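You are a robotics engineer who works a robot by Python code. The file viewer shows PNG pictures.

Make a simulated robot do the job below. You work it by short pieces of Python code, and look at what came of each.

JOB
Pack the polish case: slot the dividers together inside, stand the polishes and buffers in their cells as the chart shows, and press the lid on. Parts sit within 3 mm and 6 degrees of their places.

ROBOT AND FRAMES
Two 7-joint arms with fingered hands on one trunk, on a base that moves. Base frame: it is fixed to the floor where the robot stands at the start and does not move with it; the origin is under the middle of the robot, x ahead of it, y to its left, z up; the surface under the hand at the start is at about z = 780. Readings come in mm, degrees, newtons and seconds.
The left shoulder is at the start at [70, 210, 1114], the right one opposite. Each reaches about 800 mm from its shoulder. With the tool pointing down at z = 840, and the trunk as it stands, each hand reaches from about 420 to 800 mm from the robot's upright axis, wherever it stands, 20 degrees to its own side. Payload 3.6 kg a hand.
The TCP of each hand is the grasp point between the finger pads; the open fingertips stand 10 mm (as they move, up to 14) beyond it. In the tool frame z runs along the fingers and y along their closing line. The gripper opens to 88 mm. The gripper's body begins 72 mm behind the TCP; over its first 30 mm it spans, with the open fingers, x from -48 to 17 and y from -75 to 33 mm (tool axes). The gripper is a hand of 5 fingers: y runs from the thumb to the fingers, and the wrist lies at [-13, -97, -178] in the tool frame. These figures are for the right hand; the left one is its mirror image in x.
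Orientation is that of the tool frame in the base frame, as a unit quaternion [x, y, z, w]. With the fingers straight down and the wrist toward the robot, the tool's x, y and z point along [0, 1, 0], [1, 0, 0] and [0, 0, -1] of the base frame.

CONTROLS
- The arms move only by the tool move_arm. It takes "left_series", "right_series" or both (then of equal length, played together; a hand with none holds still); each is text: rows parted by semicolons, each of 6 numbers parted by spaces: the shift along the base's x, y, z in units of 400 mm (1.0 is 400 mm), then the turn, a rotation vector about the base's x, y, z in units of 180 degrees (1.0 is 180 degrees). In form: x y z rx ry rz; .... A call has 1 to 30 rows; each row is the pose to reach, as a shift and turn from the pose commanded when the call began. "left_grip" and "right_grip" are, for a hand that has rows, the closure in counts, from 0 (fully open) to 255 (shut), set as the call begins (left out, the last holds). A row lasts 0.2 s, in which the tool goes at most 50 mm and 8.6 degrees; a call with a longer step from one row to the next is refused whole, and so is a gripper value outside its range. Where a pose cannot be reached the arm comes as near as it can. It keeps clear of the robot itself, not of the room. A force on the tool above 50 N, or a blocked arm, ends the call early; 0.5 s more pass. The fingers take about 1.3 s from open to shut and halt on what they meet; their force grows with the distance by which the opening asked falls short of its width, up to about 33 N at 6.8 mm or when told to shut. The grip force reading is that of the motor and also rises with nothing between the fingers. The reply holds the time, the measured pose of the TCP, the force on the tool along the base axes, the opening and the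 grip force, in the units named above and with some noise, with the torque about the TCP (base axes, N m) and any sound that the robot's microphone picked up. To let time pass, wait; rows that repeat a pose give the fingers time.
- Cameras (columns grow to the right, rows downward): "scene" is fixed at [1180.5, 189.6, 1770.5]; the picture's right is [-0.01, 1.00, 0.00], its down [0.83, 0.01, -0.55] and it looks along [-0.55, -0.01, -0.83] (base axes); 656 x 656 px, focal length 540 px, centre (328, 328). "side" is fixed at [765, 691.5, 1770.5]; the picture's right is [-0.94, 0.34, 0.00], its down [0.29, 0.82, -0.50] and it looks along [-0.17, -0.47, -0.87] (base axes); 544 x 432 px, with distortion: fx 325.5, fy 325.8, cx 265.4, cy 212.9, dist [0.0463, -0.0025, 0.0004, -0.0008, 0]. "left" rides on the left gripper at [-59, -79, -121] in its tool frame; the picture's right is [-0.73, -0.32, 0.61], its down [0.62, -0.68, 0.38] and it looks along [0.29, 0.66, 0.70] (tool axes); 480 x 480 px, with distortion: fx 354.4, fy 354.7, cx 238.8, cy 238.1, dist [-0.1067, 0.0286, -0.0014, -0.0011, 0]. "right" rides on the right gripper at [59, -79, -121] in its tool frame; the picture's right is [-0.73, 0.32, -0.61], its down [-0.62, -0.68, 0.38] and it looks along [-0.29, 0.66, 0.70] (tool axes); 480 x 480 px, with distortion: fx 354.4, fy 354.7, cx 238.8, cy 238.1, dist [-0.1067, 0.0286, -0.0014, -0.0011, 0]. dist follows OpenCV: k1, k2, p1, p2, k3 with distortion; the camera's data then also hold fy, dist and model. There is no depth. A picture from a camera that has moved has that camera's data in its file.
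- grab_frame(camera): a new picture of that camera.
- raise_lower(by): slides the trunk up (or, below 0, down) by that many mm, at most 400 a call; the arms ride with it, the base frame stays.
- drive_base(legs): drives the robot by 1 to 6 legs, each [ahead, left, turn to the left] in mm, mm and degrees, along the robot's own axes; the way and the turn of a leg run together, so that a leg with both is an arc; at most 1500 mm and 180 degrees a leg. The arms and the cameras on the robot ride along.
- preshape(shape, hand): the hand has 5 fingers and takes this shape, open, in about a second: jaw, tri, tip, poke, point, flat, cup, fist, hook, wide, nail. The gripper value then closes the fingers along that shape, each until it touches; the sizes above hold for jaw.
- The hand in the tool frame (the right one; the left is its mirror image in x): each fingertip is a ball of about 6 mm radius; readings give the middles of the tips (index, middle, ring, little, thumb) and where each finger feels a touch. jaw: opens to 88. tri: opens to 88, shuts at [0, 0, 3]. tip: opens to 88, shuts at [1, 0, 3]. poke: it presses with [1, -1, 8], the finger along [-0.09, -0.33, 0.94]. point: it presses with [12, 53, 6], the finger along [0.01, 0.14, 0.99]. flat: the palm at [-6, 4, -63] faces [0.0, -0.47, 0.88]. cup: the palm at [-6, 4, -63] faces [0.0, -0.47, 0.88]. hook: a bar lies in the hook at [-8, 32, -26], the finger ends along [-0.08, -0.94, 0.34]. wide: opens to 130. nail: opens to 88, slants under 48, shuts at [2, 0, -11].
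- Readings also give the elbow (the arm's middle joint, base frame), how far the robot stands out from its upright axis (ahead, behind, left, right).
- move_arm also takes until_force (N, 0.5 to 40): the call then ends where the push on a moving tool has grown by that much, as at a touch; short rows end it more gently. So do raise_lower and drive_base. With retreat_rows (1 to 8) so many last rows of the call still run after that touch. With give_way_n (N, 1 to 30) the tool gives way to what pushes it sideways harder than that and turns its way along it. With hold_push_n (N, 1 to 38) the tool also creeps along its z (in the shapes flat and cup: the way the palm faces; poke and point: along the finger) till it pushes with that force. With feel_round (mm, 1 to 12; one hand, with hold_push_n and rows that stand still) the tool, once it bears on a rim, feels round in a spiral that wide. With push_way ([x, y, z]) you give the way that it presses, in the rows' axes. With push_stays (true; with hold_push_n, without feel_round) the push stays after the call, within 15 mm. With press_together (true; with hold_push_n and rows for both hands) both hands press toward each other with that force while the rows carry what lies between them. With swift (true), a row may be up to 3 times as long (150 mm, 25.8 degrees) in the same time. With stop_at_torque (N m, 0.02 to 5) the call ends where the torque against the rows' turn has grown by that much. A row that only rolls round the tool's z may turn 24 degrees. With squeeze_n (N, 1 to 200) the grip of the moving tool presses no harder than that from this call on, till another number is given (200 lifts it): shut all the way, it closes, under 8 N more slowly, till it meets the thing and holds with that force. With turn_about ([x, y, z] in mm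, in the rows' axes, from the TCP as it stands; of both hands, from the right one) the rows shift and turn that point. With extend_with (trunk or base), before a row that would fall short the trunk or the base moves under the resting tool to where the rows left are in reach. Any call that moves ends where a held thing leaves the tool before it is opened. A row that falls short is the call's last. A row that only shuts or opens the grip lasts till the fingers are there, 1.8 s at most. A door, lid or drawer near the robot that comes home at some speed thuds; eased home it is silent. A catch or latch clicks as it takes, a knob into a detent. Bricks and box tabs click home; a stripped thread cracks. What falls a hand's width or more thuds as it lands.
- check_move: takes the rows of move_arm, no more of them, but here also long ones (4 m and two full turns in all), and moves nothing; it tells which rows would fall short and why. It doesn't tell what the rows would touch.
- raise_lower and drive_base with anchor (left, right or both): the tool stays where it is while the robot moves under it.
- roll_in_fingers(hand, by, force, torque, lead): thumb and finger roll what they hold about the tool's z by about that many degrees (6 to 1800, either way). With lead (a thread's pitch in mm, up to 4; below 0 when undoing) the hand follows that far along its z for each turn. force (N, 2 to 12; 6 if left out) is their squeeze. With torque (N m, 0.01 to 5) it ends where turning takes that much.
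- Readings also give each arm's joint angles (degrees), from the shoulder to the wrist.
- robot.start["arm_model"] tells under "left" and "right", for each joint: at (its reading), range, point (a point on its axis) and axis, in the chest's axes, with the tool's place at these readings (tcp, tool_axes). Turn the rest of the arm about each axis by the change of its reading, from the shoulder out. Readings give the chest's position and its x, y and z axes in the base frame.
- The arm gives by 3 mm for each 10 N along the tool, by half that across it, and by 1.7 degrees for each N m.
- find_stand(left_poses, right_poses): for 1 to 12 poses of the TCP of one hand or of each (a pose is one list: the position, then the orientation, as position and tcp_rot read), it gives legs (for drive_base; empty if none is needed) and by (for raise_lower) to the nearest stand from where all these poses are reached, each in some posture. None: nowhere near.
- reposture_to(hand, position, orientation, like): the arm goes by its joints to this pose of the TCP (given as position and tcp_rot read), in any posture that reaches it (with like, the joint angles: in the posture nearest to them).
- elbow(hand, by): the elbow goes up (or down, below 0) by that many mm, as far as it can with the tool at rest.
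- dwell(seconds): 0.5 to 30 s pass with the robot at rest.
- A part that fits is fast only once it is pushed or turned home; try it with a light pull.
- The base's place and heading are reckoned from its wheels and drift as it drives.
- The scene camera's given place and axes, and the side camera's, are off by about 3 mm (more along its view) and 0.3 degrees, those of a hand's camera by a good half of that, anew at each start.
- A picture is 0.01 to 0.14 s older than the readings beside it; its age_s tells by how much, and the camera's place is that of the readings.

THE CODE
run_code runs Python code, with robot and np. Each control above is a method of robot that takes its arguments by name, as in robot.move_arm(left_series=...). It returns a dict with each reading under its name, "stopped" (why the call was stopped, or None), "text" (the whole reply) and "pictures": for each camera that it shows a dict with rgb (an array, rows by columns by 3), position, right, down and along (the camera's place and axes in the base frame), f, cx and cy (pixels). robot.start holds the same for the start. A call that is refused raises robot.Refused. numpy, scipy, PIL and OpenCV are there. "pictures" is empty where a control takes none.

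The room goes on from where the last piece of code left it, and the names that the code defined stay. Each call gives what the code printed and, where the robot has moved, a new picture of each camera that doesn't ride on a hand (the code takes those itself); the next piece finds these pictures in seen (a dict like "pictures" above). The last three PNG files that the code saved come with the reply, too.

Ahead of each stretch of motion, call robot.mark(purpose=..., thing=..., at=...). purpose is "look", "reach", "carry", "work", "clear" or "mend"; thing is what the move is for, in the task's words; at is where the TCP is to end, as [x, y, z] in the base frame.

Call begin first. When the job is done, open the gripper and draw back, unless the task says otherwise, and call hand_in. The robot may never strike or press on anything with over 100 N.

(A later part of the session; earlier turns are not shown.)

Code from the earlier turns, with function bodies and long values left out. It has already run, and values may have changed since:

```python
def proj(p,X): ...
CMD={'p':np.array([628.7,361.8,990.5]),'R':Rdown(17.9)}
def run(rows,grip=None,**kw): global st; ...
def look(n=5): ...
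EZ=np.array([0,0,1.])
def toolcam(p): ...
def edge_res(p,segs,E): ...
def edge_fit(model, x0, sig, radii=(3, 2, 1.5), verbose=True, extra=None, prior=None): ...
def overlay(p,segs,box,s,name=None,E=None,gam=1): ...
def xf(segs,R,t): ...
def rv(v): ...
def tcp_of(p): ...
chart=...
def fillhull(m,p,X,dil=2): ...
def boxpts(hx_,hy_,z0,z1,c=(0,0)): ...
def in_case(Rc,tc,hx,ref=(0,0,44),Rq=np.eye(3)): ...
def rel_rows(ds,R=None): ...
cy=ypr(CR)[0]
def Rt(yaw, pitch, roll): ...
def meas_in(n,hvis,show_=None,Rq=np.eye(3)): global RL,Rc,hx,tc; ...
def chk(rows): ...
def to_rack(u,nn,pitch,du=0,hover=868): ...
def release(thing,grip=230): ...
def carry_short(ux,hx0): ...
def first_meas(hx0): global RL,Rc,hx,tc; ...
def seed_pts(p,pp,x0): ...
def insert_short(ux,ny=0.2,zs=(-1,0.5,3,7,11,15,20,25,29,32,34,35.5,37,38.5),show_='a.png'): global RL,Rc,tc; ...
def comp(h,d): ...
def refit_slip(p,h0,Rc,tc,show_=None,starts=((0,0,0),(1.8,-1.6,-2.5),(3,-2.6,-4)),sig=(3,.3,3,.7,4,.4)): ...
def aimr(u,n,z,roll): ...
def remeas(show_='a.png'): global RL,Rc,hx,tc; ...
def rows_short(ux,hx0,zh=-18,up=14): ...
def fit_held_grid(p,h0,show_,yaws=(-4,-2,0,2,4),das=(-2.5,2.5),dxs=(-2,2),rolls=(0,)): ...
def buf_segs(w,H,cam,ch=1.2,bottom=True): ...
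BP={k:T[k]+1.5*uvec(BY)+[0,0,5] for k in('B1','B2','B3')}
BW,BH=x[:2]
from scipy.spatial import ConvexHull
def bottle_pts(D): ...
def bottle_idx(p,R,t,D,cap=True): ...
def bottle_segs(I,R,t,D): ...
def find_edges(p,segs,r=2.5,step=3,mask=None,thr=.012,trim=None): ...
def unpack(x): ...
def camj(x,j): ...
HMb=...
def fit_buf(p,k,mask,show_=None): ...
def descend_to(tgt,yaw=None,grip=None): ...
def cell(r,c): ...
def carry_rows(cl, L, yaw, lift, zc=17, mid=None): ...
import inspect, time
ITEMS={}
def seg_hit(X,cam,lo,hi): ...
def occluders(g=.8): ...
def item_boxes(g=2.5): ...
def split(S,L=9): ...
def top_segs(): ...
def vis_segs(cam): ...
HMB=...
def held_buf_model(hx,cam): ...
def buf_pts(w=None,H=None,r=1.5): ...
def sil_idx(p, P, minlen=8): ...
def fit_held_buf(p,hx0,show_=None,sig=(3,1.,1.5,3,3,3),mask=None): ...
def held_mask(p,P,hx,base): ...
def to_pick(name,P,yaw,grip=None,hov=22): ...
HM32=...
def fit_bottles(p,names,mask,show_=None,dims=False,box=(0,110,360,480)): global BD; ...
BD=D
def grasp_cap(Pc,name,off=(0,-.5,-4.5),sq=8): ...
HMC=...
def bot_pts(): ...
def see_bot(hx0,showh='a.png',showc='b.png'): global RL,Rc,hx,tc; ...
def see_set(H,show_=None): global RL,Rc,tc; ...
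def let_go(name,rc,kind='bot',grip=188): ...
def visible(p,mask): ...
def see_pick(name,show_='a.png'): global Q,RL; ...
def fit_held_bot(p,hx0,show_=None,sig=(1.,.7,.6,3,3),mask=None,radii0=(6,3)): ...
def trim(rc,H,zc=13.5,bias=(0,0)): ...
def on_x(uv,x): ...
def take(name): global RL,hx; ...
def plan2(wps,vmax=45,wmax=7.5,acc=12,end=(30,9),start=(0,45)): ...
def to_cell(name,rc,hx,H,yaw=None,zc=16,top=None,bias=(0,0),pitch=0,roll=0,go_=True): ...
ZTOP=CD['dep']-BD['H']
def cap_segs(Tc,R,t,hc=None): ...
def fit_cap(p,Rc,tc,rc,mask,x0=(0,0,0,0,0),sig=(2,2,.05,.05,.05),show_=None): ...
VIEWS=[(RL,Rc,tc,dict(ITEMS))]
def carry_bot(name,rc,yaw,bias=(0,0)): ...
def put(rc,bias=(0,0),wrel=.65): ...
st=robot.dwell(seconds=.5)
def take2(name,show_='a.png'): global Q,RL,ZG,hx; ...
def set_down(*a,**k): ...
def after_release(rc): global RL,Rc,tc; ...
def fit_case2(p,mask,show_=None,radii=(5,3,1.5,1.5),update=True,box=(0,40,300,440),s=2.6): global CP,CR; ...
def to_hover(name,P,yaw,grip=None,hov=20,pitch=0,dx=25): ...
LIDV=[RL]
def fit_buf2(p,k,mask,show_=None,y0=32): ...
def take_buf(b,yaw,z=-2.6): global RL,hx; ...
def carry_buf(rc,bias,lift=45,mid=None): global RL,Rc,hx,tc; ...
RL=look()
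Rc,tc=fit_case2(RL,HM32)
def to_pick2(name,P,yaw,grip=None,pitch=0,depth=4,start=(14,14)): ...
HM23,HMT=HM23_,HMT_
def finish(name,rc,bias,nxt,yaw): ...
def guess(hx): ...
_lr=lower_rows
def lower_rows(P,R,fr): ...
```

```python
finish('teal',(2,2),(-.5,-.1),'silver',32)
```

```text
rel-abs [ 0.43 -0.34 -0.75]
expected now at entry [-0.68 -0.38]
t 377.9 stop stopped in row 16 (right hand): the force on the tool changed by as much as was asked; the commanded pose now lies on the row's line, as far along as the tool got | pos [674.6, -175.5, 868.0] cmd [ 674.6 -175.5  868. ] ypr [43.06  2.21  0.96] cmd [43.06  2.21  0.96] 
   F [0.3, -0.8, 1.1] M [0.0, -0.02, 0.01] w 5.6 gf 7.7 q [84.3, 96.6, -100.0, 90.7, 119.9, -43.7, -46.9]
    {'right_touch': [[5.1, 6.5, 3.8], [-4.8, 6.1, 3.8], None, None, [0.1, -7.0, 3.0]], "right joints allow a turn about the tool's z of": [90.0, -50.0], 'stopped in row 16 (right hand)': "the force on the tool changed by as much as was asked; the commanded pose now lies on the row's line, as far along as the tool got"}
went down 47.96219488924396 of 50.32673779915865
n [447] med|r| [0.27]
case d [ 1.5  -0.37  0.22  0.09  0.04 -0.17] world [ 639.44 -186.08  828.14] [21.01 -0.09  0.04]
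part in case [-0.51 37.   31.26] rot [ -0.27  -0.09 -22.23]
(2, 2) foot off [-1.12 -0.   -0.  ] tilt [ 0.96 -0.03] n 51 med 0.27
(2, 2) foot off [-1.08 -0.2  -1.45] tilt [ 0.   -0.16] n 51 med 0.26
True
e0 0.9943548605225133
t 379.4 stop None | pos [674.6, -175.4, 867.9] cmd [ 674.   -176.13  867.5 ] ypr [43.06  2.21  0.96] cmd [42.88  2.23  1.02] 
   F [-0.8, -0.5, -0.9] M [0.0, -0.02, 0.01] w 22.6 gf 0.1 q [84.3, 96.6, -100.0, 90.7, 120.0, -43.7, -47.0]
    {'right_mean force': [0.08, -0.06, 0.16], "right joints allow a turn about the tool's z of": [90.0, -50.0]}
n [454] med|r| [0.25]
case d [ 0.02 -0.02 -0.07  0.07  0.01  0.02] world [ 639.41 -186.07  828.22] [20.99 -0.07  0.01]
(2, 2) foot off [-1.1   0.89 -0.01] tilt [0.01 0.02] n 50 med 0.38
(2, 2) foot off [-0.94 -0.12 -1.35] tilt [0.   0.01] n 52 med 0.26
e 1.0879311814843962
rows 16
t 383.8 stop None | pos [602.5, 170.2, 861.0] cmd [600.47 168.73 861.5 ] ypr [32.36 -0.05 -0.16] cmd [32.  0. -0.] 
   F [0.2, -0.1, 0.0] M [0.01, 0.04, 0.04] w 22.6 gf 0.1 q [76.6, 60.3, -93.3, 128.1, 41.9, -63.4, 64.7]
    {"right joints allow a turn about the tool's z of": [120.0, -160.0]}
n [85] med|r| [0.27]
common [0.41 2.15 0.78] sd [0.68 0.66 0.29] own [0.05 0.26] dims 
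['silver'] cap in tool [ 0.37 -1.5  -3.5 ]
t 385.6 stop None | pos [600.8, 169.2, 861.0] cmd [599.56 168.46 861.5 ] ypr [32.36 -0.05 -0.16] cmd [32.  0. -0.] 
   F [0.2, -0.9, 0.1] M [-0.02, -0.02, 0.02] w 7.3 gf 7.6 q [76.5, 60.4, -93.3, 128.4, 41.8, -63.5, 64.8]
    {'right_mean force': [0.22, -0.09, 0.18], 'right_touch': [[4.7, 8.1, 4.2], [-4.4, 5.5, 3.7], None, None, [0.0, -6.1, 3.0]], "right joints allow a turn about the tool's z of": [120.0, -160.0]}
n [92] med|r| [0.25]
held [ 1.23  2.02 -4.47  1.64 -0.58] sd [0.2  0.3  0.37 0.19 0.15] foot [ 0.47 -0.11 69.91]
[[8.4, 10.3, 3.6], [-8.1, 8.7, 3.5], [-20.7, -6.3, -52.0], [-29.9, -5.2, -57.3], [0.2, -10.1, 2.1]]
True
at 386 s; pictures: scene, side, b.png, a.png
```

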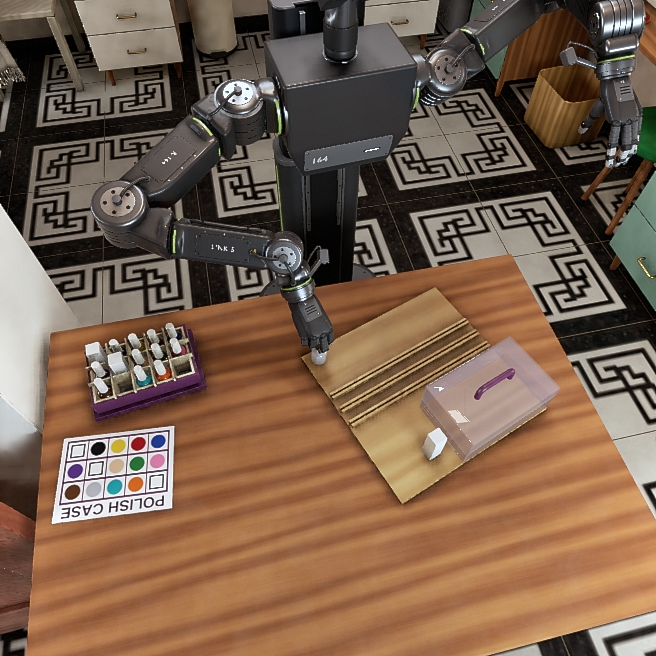

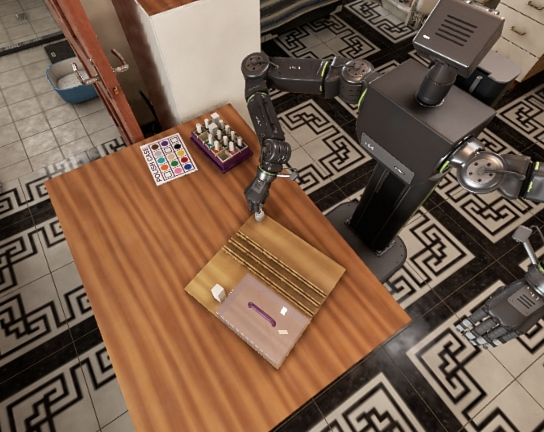

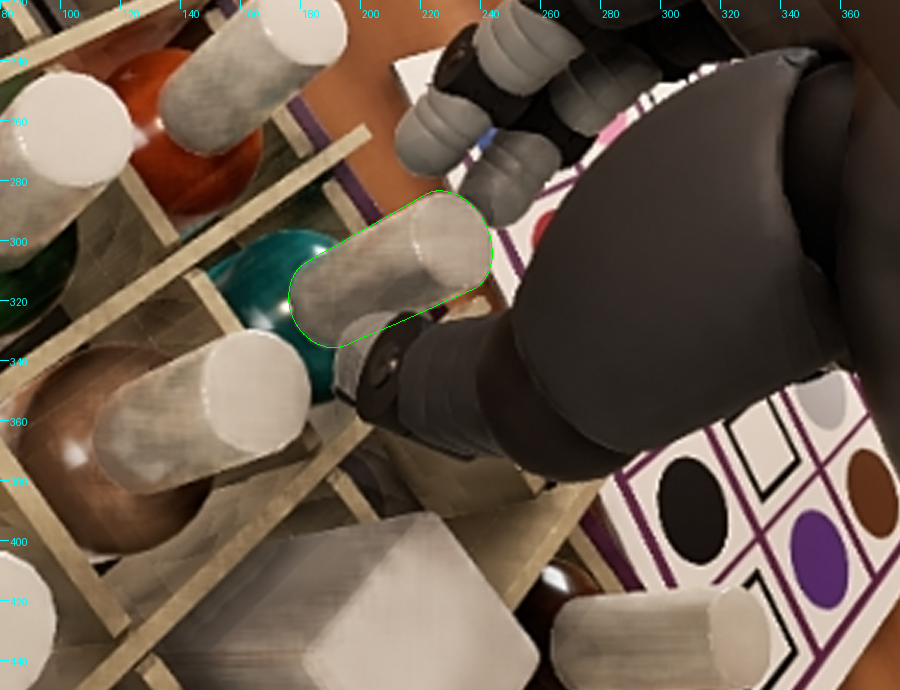

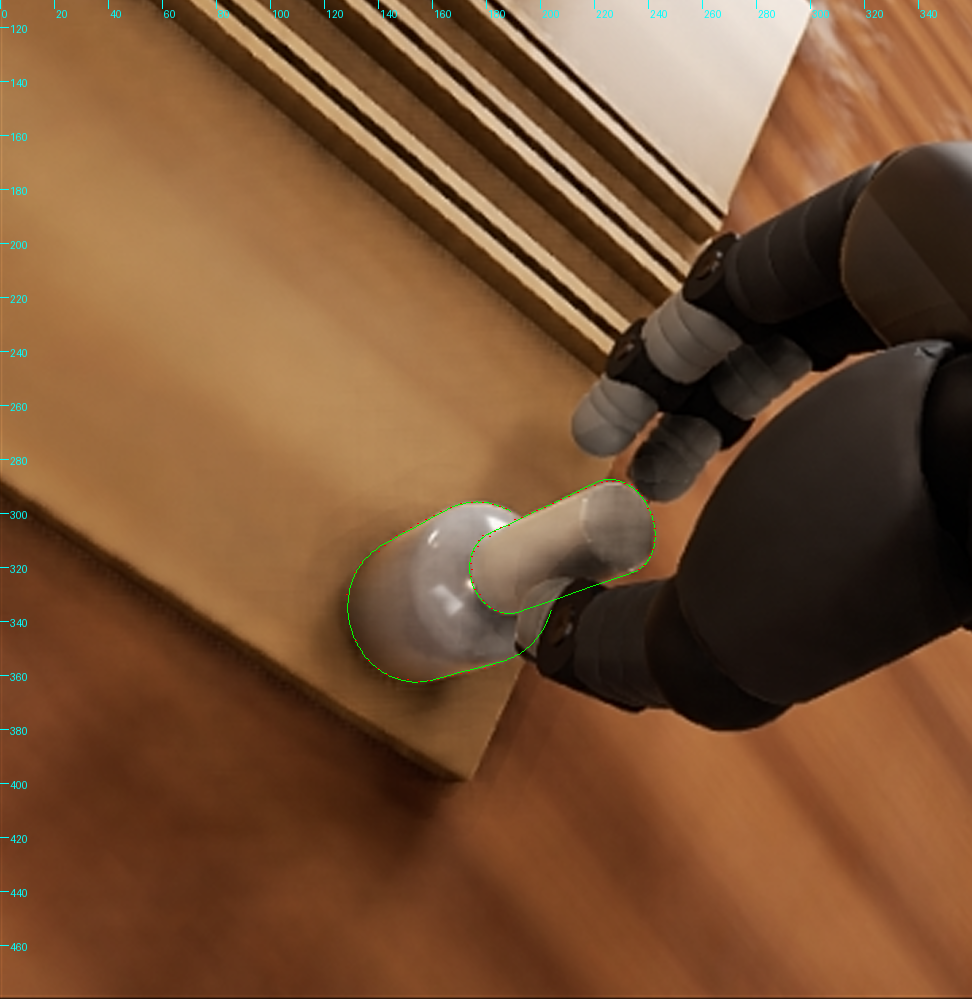

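```python
carry_bot('silver',(2,1),cy-38,bias=(-.3,0))
```

```text
rows 18
t 389.8 stop None | pos [686.3, -210.0, 913.0] cmd [ 686.03 -210.57  914.68] ypr [-17.     1.95   0.13] cmd [-17.06   2.     0.11] 
   F [-0.2, 0.2, -0.1] M [-0.01, -0.01, 0.01] w 7.0 gf 7.5 q [81.8, 100.1, -89.7, 107.8, 57.9, -55.7, 54.5]
    {'right_touch': [[6.3, 7.4, 3.7], [-3.7, 6.5, 3.9], None, None, [1.1, -5.6, 3.0]], "right joints allow a turn about the tool's z of": [30.0, -100.0]}
n [97] med|r| [0.19]
held [ 1.78  1.53 -5.03  2.59  0.25] sd [0.19 0.29 0.35 0.18 0.13] foot [ 2.11 -1.83 69.31]
n [263] med|r| [0.2]
case d [-2.11 -0.17 -1.07  0.06 -0.   -0.  ] world [ 640.01 -188.1   829.29] [20.99 -0.06 -0.  ]
part in case [-35.22  37.85 -16.13] rot [ 0.5   0.57 37.99]
[-38.  38.]
at 390 s; pictures: scene, side, a.png, b.png
```

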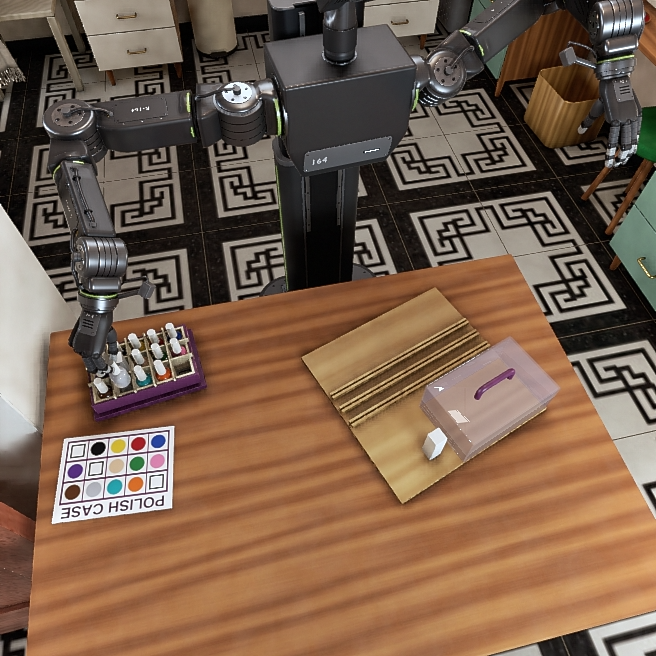

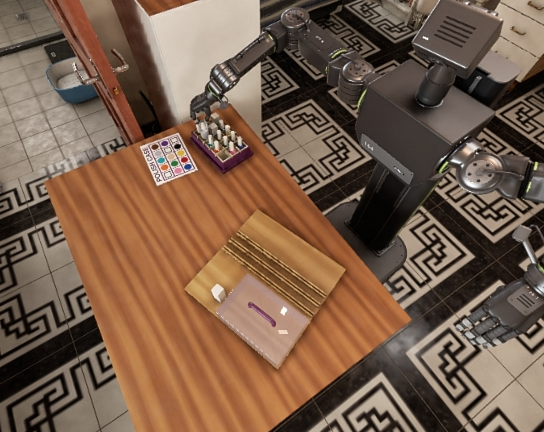

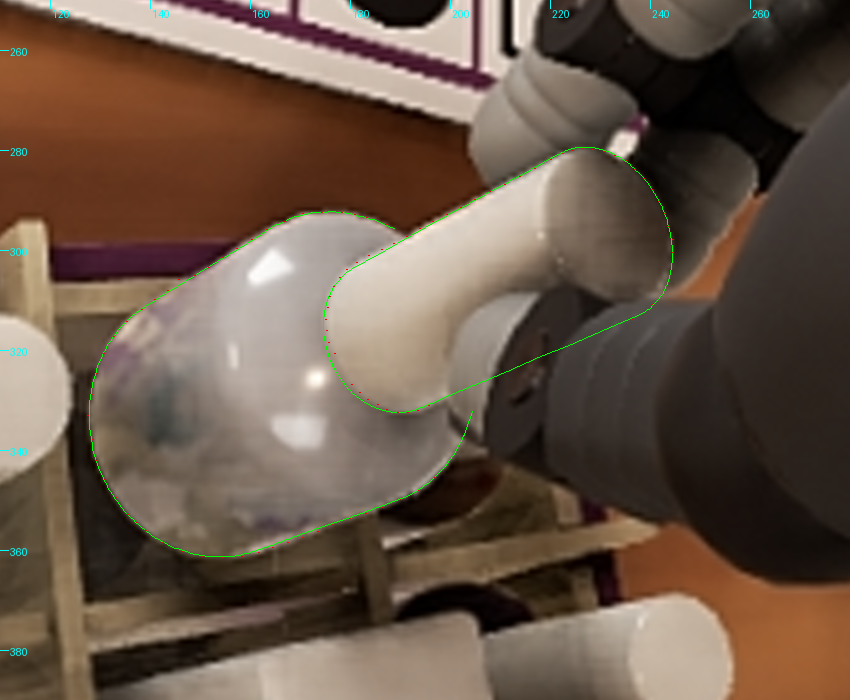

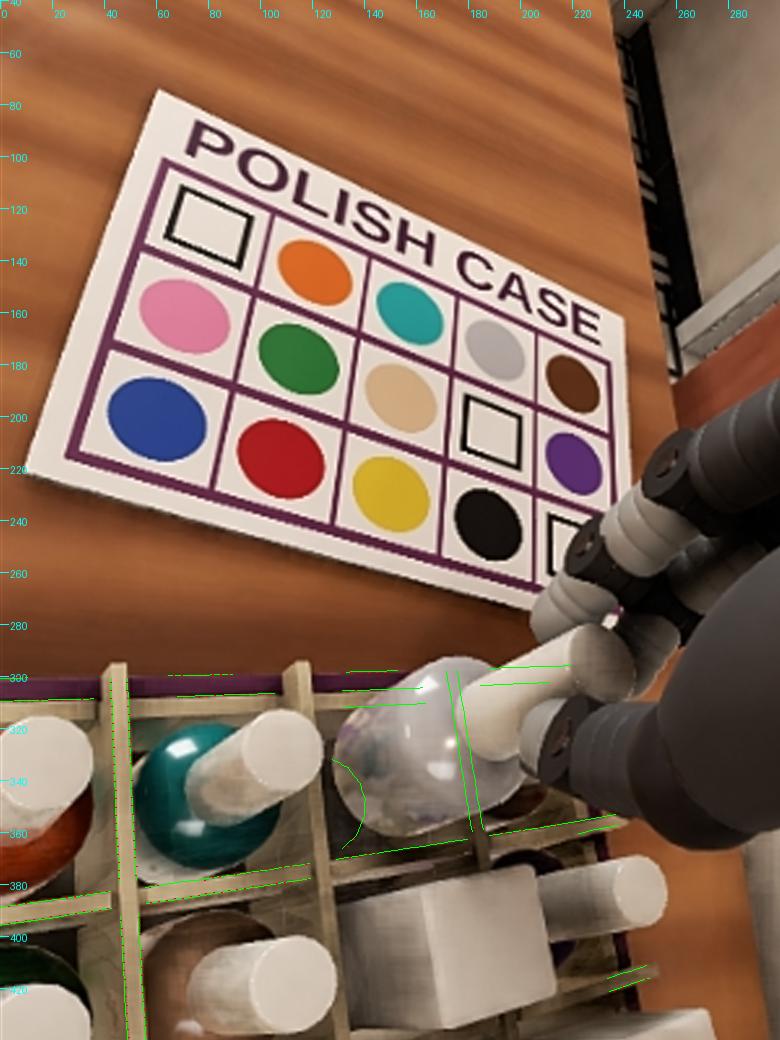

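```python
# check the across position on the divider beside the cell as well
Tc=toolcam(RL); Tc['fine']=1
S=[((-19+e*1.5,a,-10.2),(-19+e*1.5,b,-10.2),(-e,0,0)) for e in(-1,1) for a,b in((22,36),(52,62))]
S=xf(S,Rc,tc); E=find_edges(Tc,S,r=2.5); print(np.round(edge_res(Tc,S,E),1))
finish('silver',(2,1),(-.5,-.5),None,0)
```

```text
[ 0.1  0.3  0.1  0.1  0.3 -0.  -0.   0.2 -0.2 -0.4 -0.  -0.2 -0.5  0.4  0.2  0.1  0.5  0.2  0.2  0.4  0.1 -0.1 -0.1  0.1 -0.2 -0.3]
rel-abs [-1.09 -0.1  -0.42]
expected now at entry [-0.12 -0.81]
t 393.5 stop stopped in row 16 (right hand): the force on the tool changed by as much as was asked; the commanded pose now lies on the row's line, as far along as the tool got | pos [686.6, -215.5, 867.3] cmd [ 686.6 -215.5  867.3] ypr [-16.99   2.5   -0.28] cmd [-16.99   2.5   -0.28] 
   F [-0.3, 1.7, 0.2] M [0.01, 0.01, 0.01] w 7.8 gf 7.8 q [77.4, 98.5, -94.4, 105.9, 51.5, -48.1, 60.9]
    {'right_touch': [[6.4, 7.3, 3.2], [-4.8, 5.7, 3.4], None, None, [-0.6, -6.4, 2.5]], "right joints allow a turn about the tool's z of": [40.0, -100.0], 'stopped in row 16 (right hand)': "the force on the tool changed by as much as was asked; the commanded pose now lies on the row's line, as far along as the tool got"}
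went down 47.37545516999512 of 50.86033040007044
n [263] med|r| [0.16]
case d [-1.03  0.56  0.84  0.07  0.02 -0.27] world [ 640.9  -188.86  828.45] [21.26 -0.07  0.02]
part in case [-39.89  36.75  30.75] rot [ 0.12  0.07 38.05]
(2, 1) foot off [-0.67  0.82 -0.  ] tilt [-1.79  0.73] n 38 med 0.23
(2, 1) foot off [-0.81  0.81  0.27] tilt [-1.7   0.74] n 38 med 0.24
True
e0 1.364421358966491
t 395.2 stop None | pos [687.1, -215.0, 865.7] cmd [ 685.84 -212.85  866.8 ] ypr [-16.99   2.43  -0.37] cmd [-17.04   2.65  -0.26] 
   F [-0.5, 0.6, -0.2] M [-0.01, 0.03, -0.01] w 21.5 gf 0.2 q [77.4, 98.5, -94.4, 105.9, 51.3, -48.0, 61.0]
    {'right_mean force': [-0.02, 0.25, 0.33], "right joints allow a turn about the tool's z of": [40.0, -100.0]}
n [201] med|r| [0.17]
case d [ 1.21 -0.18 -0.18  0.05  0.02  0.15] world [ 640.29 -187.81  828.63] [21.11 -0.05  0.02]
(2, 1) foot off [-3.11  1.03 -0.02] tilt [-0.01  0.02] n 59 med 0.31
(2, 1) foot off [-1.71  0.5  -2.15] tilt [-0.01  0.01] n 60 med 0.15
e 2.529201736819192
at 395 s; pictures: scene, side, a.png, b.png
```

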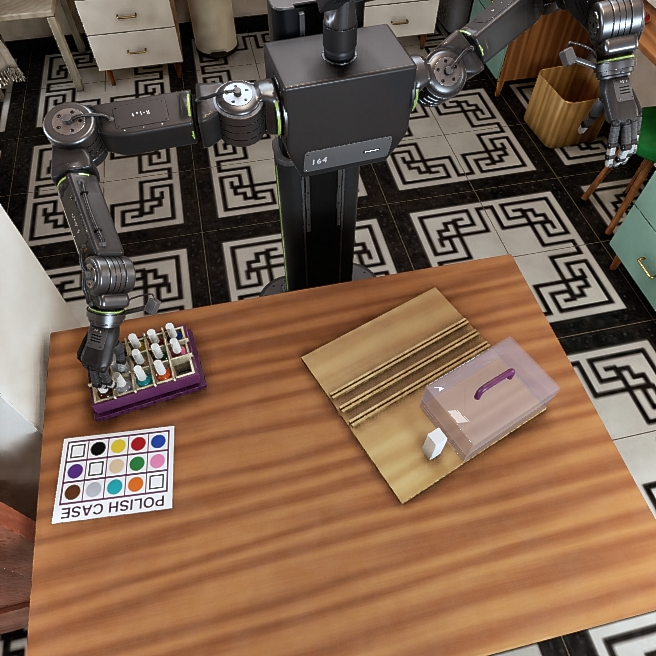

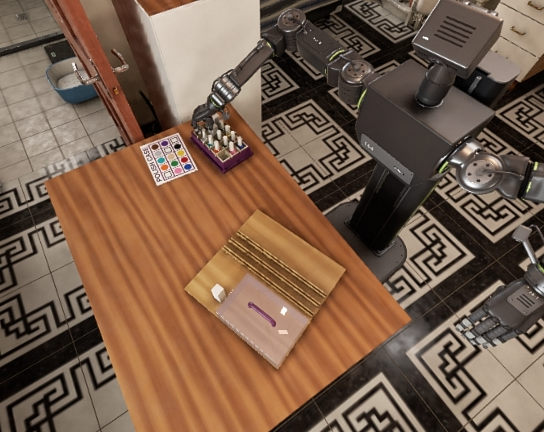

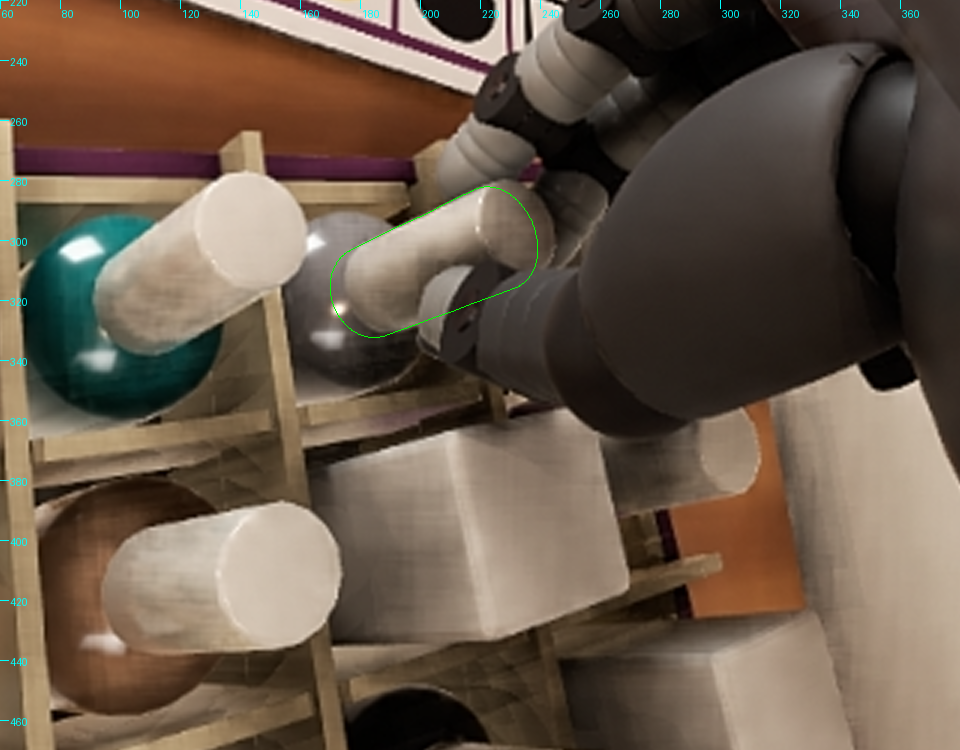

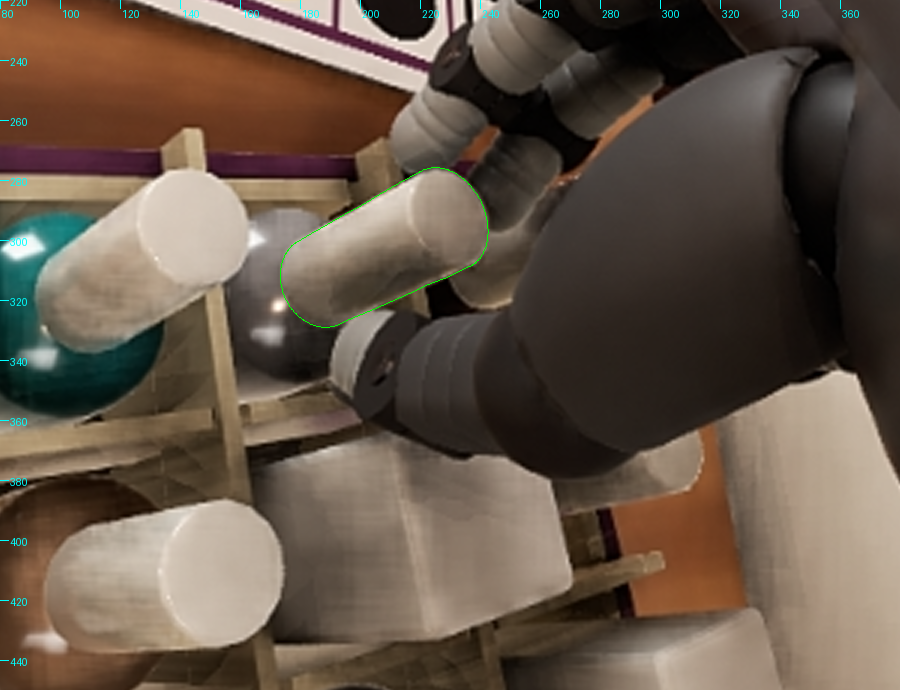

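```python
print(len(VIEWS))
BIG=HMB|HMC|HM32|HM23
BIG=fillhull(BIG.copy(),toolcam(RL),boxpts(17,17,-8,74),dil=3)
def joint_caps(views,rcs,dr=False):
    C=bottle_pts(BD)[1]; obs=[]
    for vi,(p,Rc_,tc_,IT) in enumerate(views):
        Tc=toolcam(p); Tc['fine']=1; cam=Rc_.T@(Tc['position']-tc_)
        for j,rc in enumerate(rcs):
            if rc not in IT: continue
            X=np.array([np.r_[cell(*rc),z] for z in(-42,-25,-8)]); uv=proj(Tc,X@Rc_.T+tc_)
            if not((uv>14).all() and (uv<466).all()): continue
            if BIG[uv[:,1].astype(int),uv[:,0].astype(int)].any(): continue
            mk=BIG.copy()
            for r2,k in IT.items():
                if r2!=rc and np.linalg.norm(cell(*r2)-cam[:2])<np.linalg.norm(cell(*rc)-cam[:2]):
                    w=14.5 if k=='buf' else 8.5
                    fillhull(mk,Tc,(boxpts(w,w,-42,-10,cell(*r2)))@Rc_.T+tc_,dil=1)
            obs.append((vi,j,Tc,Rc_,tc_,mk))
    x=np.r_[-1.4,np.zeros(2*len(rcs))]
    P=lambda x,o:(C+np.r_[cell(*rcs[o[1]])+x[1+2*o[1]:3+2*o[1]],ZTOP+x[0]])@o[3].T+o[4]
    for radii in((7,4),(2,1.5)):
        I=[]
        for o in obs:
            h=ConvexHull(proj(o[2],P(x,o))).vertices; I.append(list(zip(h,np.roll(h,1))))
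        def m(x):
            M=[]
            for o,i in zip(obs,I):
                Qq=P(x,o); M.append((o[2],[(Qq[a],Qq[b]) for a,b in i],o[5]))
            return M
        x,sd,Es=edge_fit(m,x,[3]*len(x),radii,prior=0*x,verbose=False)
    print('dz',x[0],sd[0])
    for j,rc in enumerate(rcs): print(rc,chart[rc[0]][rc[1]],x[1+2*j:3+2*j],'|%.1f|'%np.linalg.norm(x[1+2*j:3+2*j]),'views',[o[0] for o in obs if o[1]==j])
    return x
t0=time.time()
rcs=[rc for rc,k in ITEMS.items() if k=='bot' and rc!=(2,1)]
xj=joint_caps(VIEWS[::2],rcs); print(time.time()-t0)
```

```text
32
dz -1.217468755399168 0.027922875544215336
(0, 2) yellow [ 1.14 -0.82] |1.4| views [2, 5, 6, 7, 9, 13, 14]
(0, 1) black [1.67 0.15] |1.7| views [0, 1, 2, 4, 5, 7, 8, 9]
(0, 3) red [-0.47  1.56] |1.6| views [3, 7, 8, 10, 11]
(0, 4) blue [-1.16 -0.96] |1.5| views [6, 7, 8]
(1, 4) pink [-0.19 -0.2 ] |0.3| views [6, 7, 8, 10, 11, 14]
(1, 0) purple [0.72 1.89] |2.0| views [7, 8]
(1, 3) green [ 0.91 -0.75] |1.2| views [7, 8, 9, 10, 13, 14]
(1, 2) nude [ 1.29 -0.52] |1.4| views [9, 10, 11, 12, 13, 15]
(2, 3) orange [-0.65  0.61] |0.9| views [12, 13, 14]
(2, 0) brown [0.64 1.4 ] |1.5| views [13, 14]
(2, 2) teal [0. 0.] |0.0| views []
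9.802830934524536
at 395 s; pictures: none, as the robot has not moved
```

```python
ZTOP=ZTOP-1.2
if to_hover("buffer",BP['B3'],32.5,hov=27,dx=-5):
    RL=look(); LIDV.append(RL)
    b3,y3,S3=fit_buf2(RL,'B3',HM23|HM32)
    overlay(RL,S3,(0,0,480,480),2,'a.png')
```

```text
rows 21
t 400.5 stop None | pos [803.2, 388.2, 891.5] cmd [801.72 386.62 890.39] ypr [32.51 -0.09 -0.31] cmd [32.5 -0.   0. ] 
   F [0.1, 0.7, 0.4] M [-0.03, 0.04, 0.0] w 21.5 gf 0.1 q [82.8, 4.7, -84.9, 40.7, 65.9, -53.6, 26.9]
    {"right joints allow a turn about the tool's z of": [40.0, -20.0]}
n [66] med|r| [0.16]
B3 [800.54 387.07 864.32] yaw 32.52939941337894 sd [0.19 0.06 0.31 0.56] in tool [ 0.53 -1.82 27.68]
at 401 s; pictures: scene, side, a.png
```

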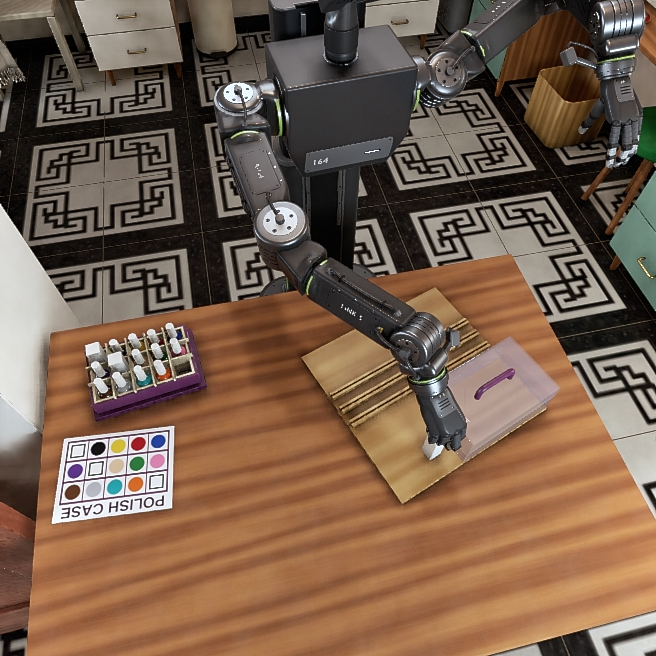

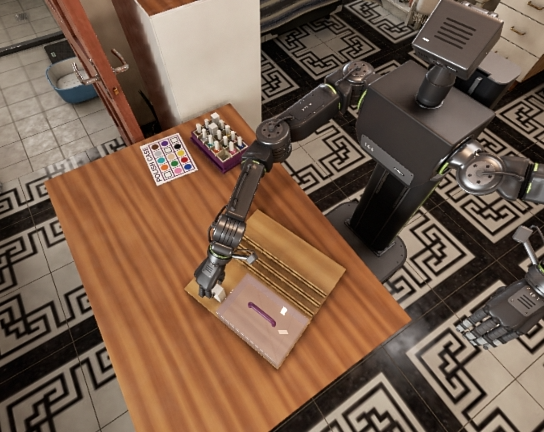

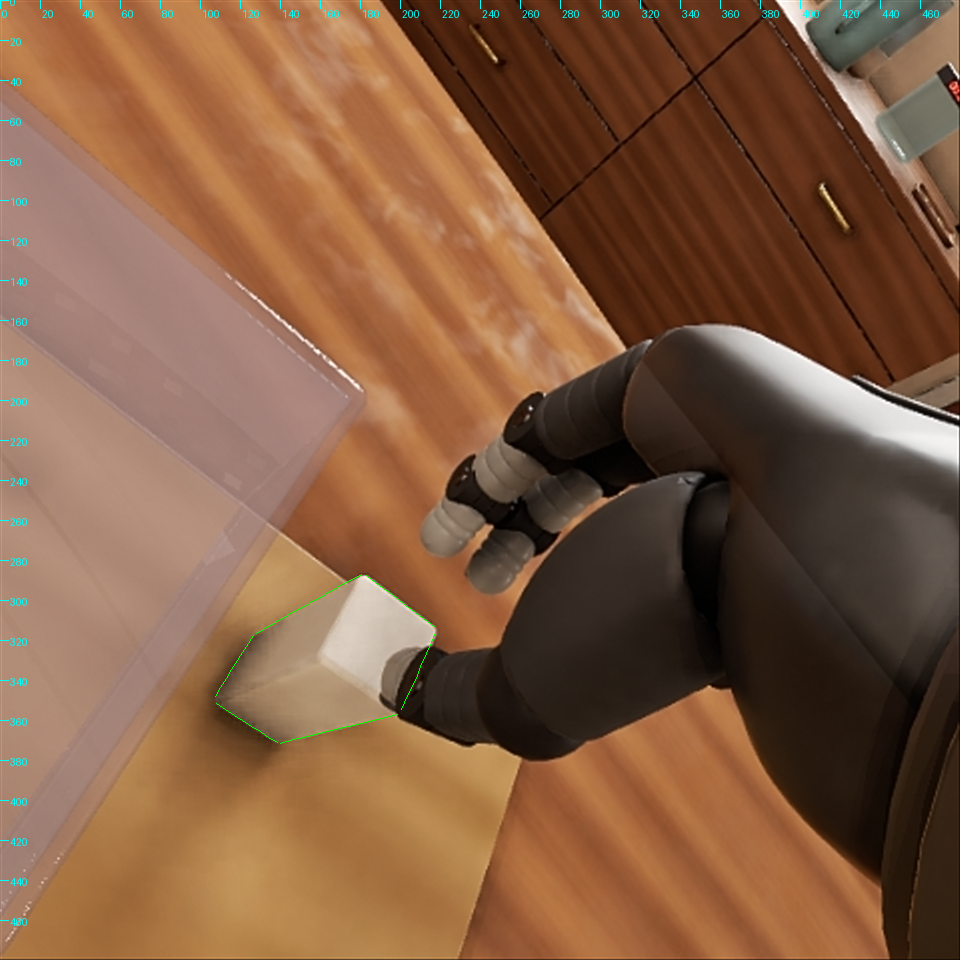

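```python
t,R=tcp_of(RL); d=b3-(t+R@np.array([.4,-1.,-1.6])); h=np.array([d[0],d[1],0])
run(rel_rows([h*min(1,f*3)+EZ*d[2]*f for f in (.06,.2,.42,.68,.9,1)]),grip=146)
LIDV.append(look())
b3b,_,_=fit_buf2(LIDV[-1],'B3',HMb)
run([(CMD['p'],CMD['R'])],grip=255,squeeze_n=10)
RL=look(); hx=fit_held_buf(RL,np.array([.4,0,-2.2,0,0,.5]),'a.png'); print(st['right_fingertips'])
tch=st.get('right_touch',[None]*5)
if all(tch[i] is not None for i in(0,1,4)) and np.abs(hx[3:6]).max()<4 and hx[2]<-.5:
    carry_buf((2,4),np.array([0,1.3]),lift=50)
```

```text
t 402.2 stop None | pos [803.0, 385.8, 862.5] cmd [800.94 386.12 861.11] ypr [32.51 -0.25 -0.27] cmd [32.5 -0.   0. ] 
   F [0.0, 0.9, 0.0] M [0.0, 0.01, 0.0] w 34.9 gf 0.0 q [80.0, 3.9, -85.0, 38.7, 64.5, -50.8, 26.5]
    {"right joints allow a turn about the tool's z of": [30.0, -20.0]}
n [77] med|r| [0.12]
B3 [801.48 387.5  863.57] yaw 32.888497326124146 sd [0.16 0.05 0.21 0.41] in tool [ 1.34 -1.09 -0.82]
t 403.5 stop None | pos [803.1, 385.4, 862.3] cmd [800.94 386.12 861.11] ypr [32.51 -0.25 -0.27] cmd [32.5 -0.   0. ] 
   F [0.4, -0.2, 0.4] M [0.01, -0.01, 0.0] w 20.5 gf 10.5 q [80.0, 4.0, -85.0, 38.9, 64.5, -50.8, 26.6]
    {'right_mean force': [-0.22, 0.12, 0.28], 'right_touch': [[6.5, 13.0, 4.2], [-7.1, 13.7, 3.0], None, None, [0.5, -12.0, 2.6]], "right joints allow a turn about the tool's z of": [30.0, -20.0]}
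n [78] med|r| [0.17]
held [ 1.21  1.42 -1.13  1.6   0.15 -1.19] sd [0.27 0.41 0.45 0.25 0.19 0.47]
[[8.4, 16.8, 4.5], [-7.4, 17.4, 2.4], [-21.4, -5.2, -49.0], [-29.8, -7.2, -54.1], [-0.5, -15.8, 3.6]]
rows 19
t 408.5 stop None | pos [650.0, -103.2, 916.0] cmd [ 647.71 -104.28  915.75] ypr [19.95  2.1  -0.21] cmd [19.75  2.3  -0.15] 
   F [-0.5, 0.3, -0.4] M [0.02, -0.03, -0.01] w 20.1 gf 9.5 q [77.2, 101.8, -85.3, 118.9, 74.7, -44.5, 21.8]
    {'right_touch': [[7.7, 13.2, 3.9], [-8.1, 13.9, 2.7], None, None, [0.6, -12.8, 3.1]], "right joints allow a turn about the tool's z of": [50.0, -80.0]}
n [80] med|r| [0.08]
held [ 0.67  1.49 -0.63  2.31 -0.21 -1.49] sd [0.26 0.41 0.45 0.25 0.17 0.45]
n [284] med|r| [0.1]
case d [ 0.08 -0.3   0.51  0.02 -0.01  0.21] world [ 639.98 -187.84  828.13] [20.9  -0.02 -0.01]
part in case [ 76.29  40.25 -16.5 ] rot [ 0.1  -0.27 -0.64]
[76. 38.]
at 409 s; pictures: scene, side, a.png, b.png
```

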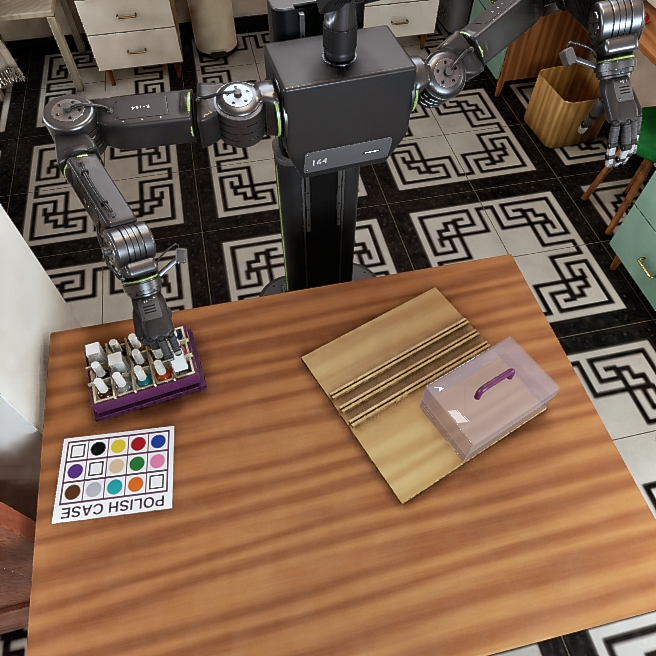

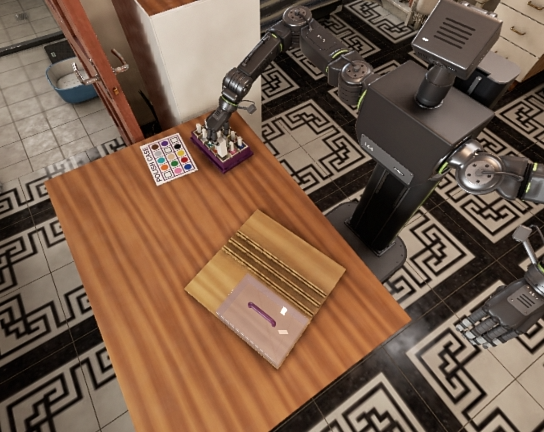

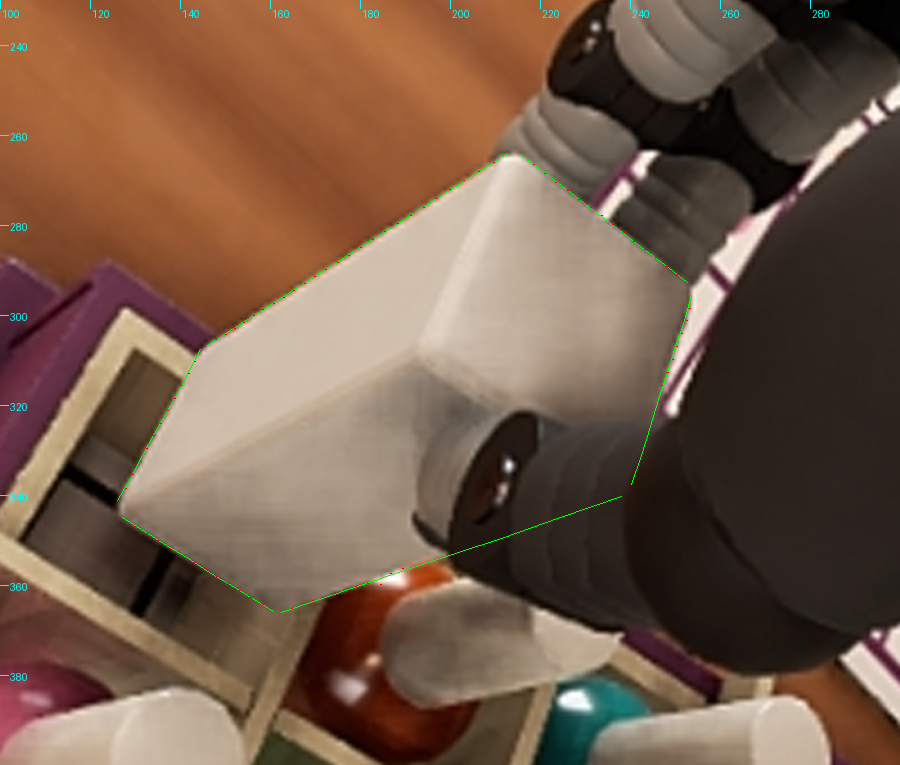

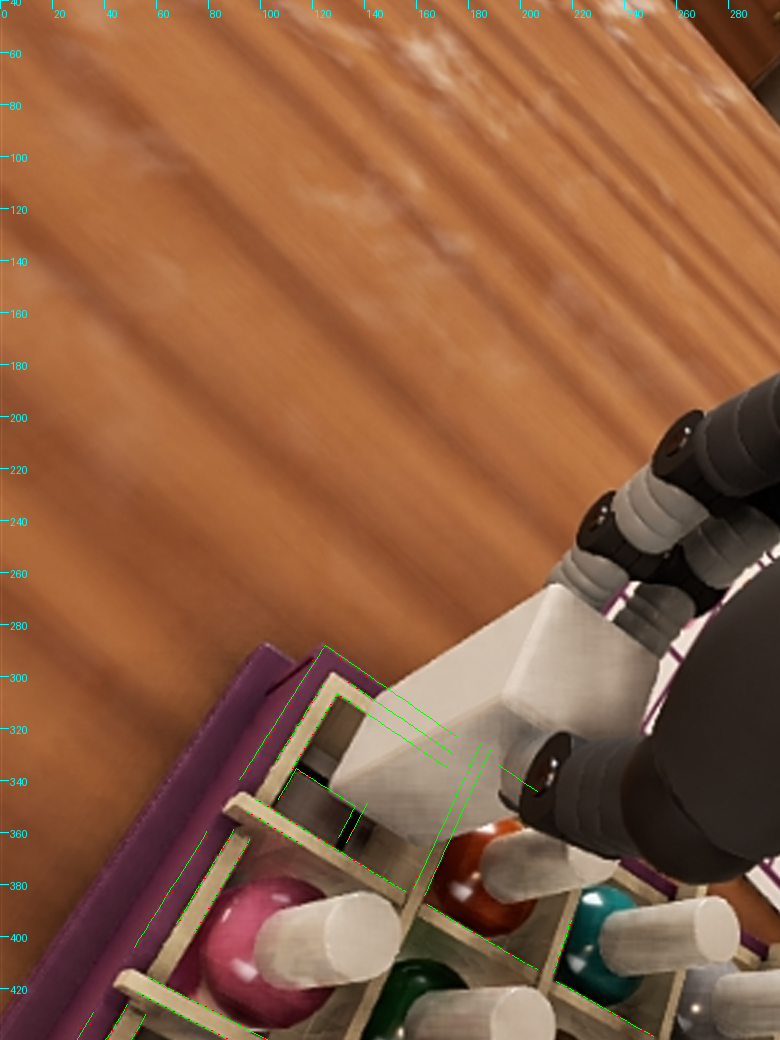

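```python
ok=set_down((2,4),BH,bias=np.array([-.3,1.3]),wrel=.75); pp=see_set(BH); VIEWS.append((RL,Rc,tc,dict(ITEMS)))
in_case(Rc,tc,hx,ref=(0,0,0))
th=np.array(st['right_fingertips'][4]); print('thumb in case',Rc.T@(th-tc),st['right_fingertips'])
Tc=toolcam(RL); P=buf_pts()@rv(hx[3:6]).T+hx[:3]
overlay(Tc,[(P[a],P[b]) for a,b in sil_idx(Tc,P)],(60,230,330,470),3.6,'a.png')
```

```text
rel-abs [-0.91 -0.76  1.  ]
expected now at entry [-0.09  1.47]
t 412.3 stop stopped in row 16 (right hand): the force on the tool changed by as much as was asked; the commanded pose now lies on the row's line, as far along as the tool got | pos [647.1, -104.6, 868.0] cmd [ 647.1 -104.6  868. ] ypr [19.54  2.2  -0.13] cmd [19.54  2.2  -0.13] 
   F [-0.1, 0.0, 1.5] M [0.01, 0.05, -0.03] w 21.0 gf 10.2 q [72.7, 99.9, -90.4, 117.4, 66.6, -36.6, 27.5]
    {'right_touch': [[6.8, 12.6, 3.0], [-7.4, 12.8, 2.9], None, None, [-1.2, -12.8, 2.9]], "right joints allow a turn about the tool's z of": [50.0, -90.0], 'stopped in row 16 (right hand)': "the force on the tool changed by as much as was asked; the commanded pose now lies on the row's line, as far along as the tool got"}
went down 47.75287071944649 of 51.24073228354041
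n [205] med|r| [0.1]
case d [-0.42  0.6   0.06  0.    0.01 -0.02] world [ 640.69 -188.02  828.07] [20.91 -0.    0.01]
part in case [76.5  39.01 31.02] rot [ 0.13 -0.34 -0.13]
part in case [ 76.93  39.17 -41.12] rot [ 0.13 -0.34 -0.13]
thumb in case [ 76.69  21.05 -36.1 ] [[6.8, 15.9, 3.3], [-7.9, 15.6, 3.2], [-21.2, -4.0, -54.9], [-31.1, -4.5, -59.2], [0.0, -16.8, 3.7]]
at 412 s; pictures: scene, side, a.png
```

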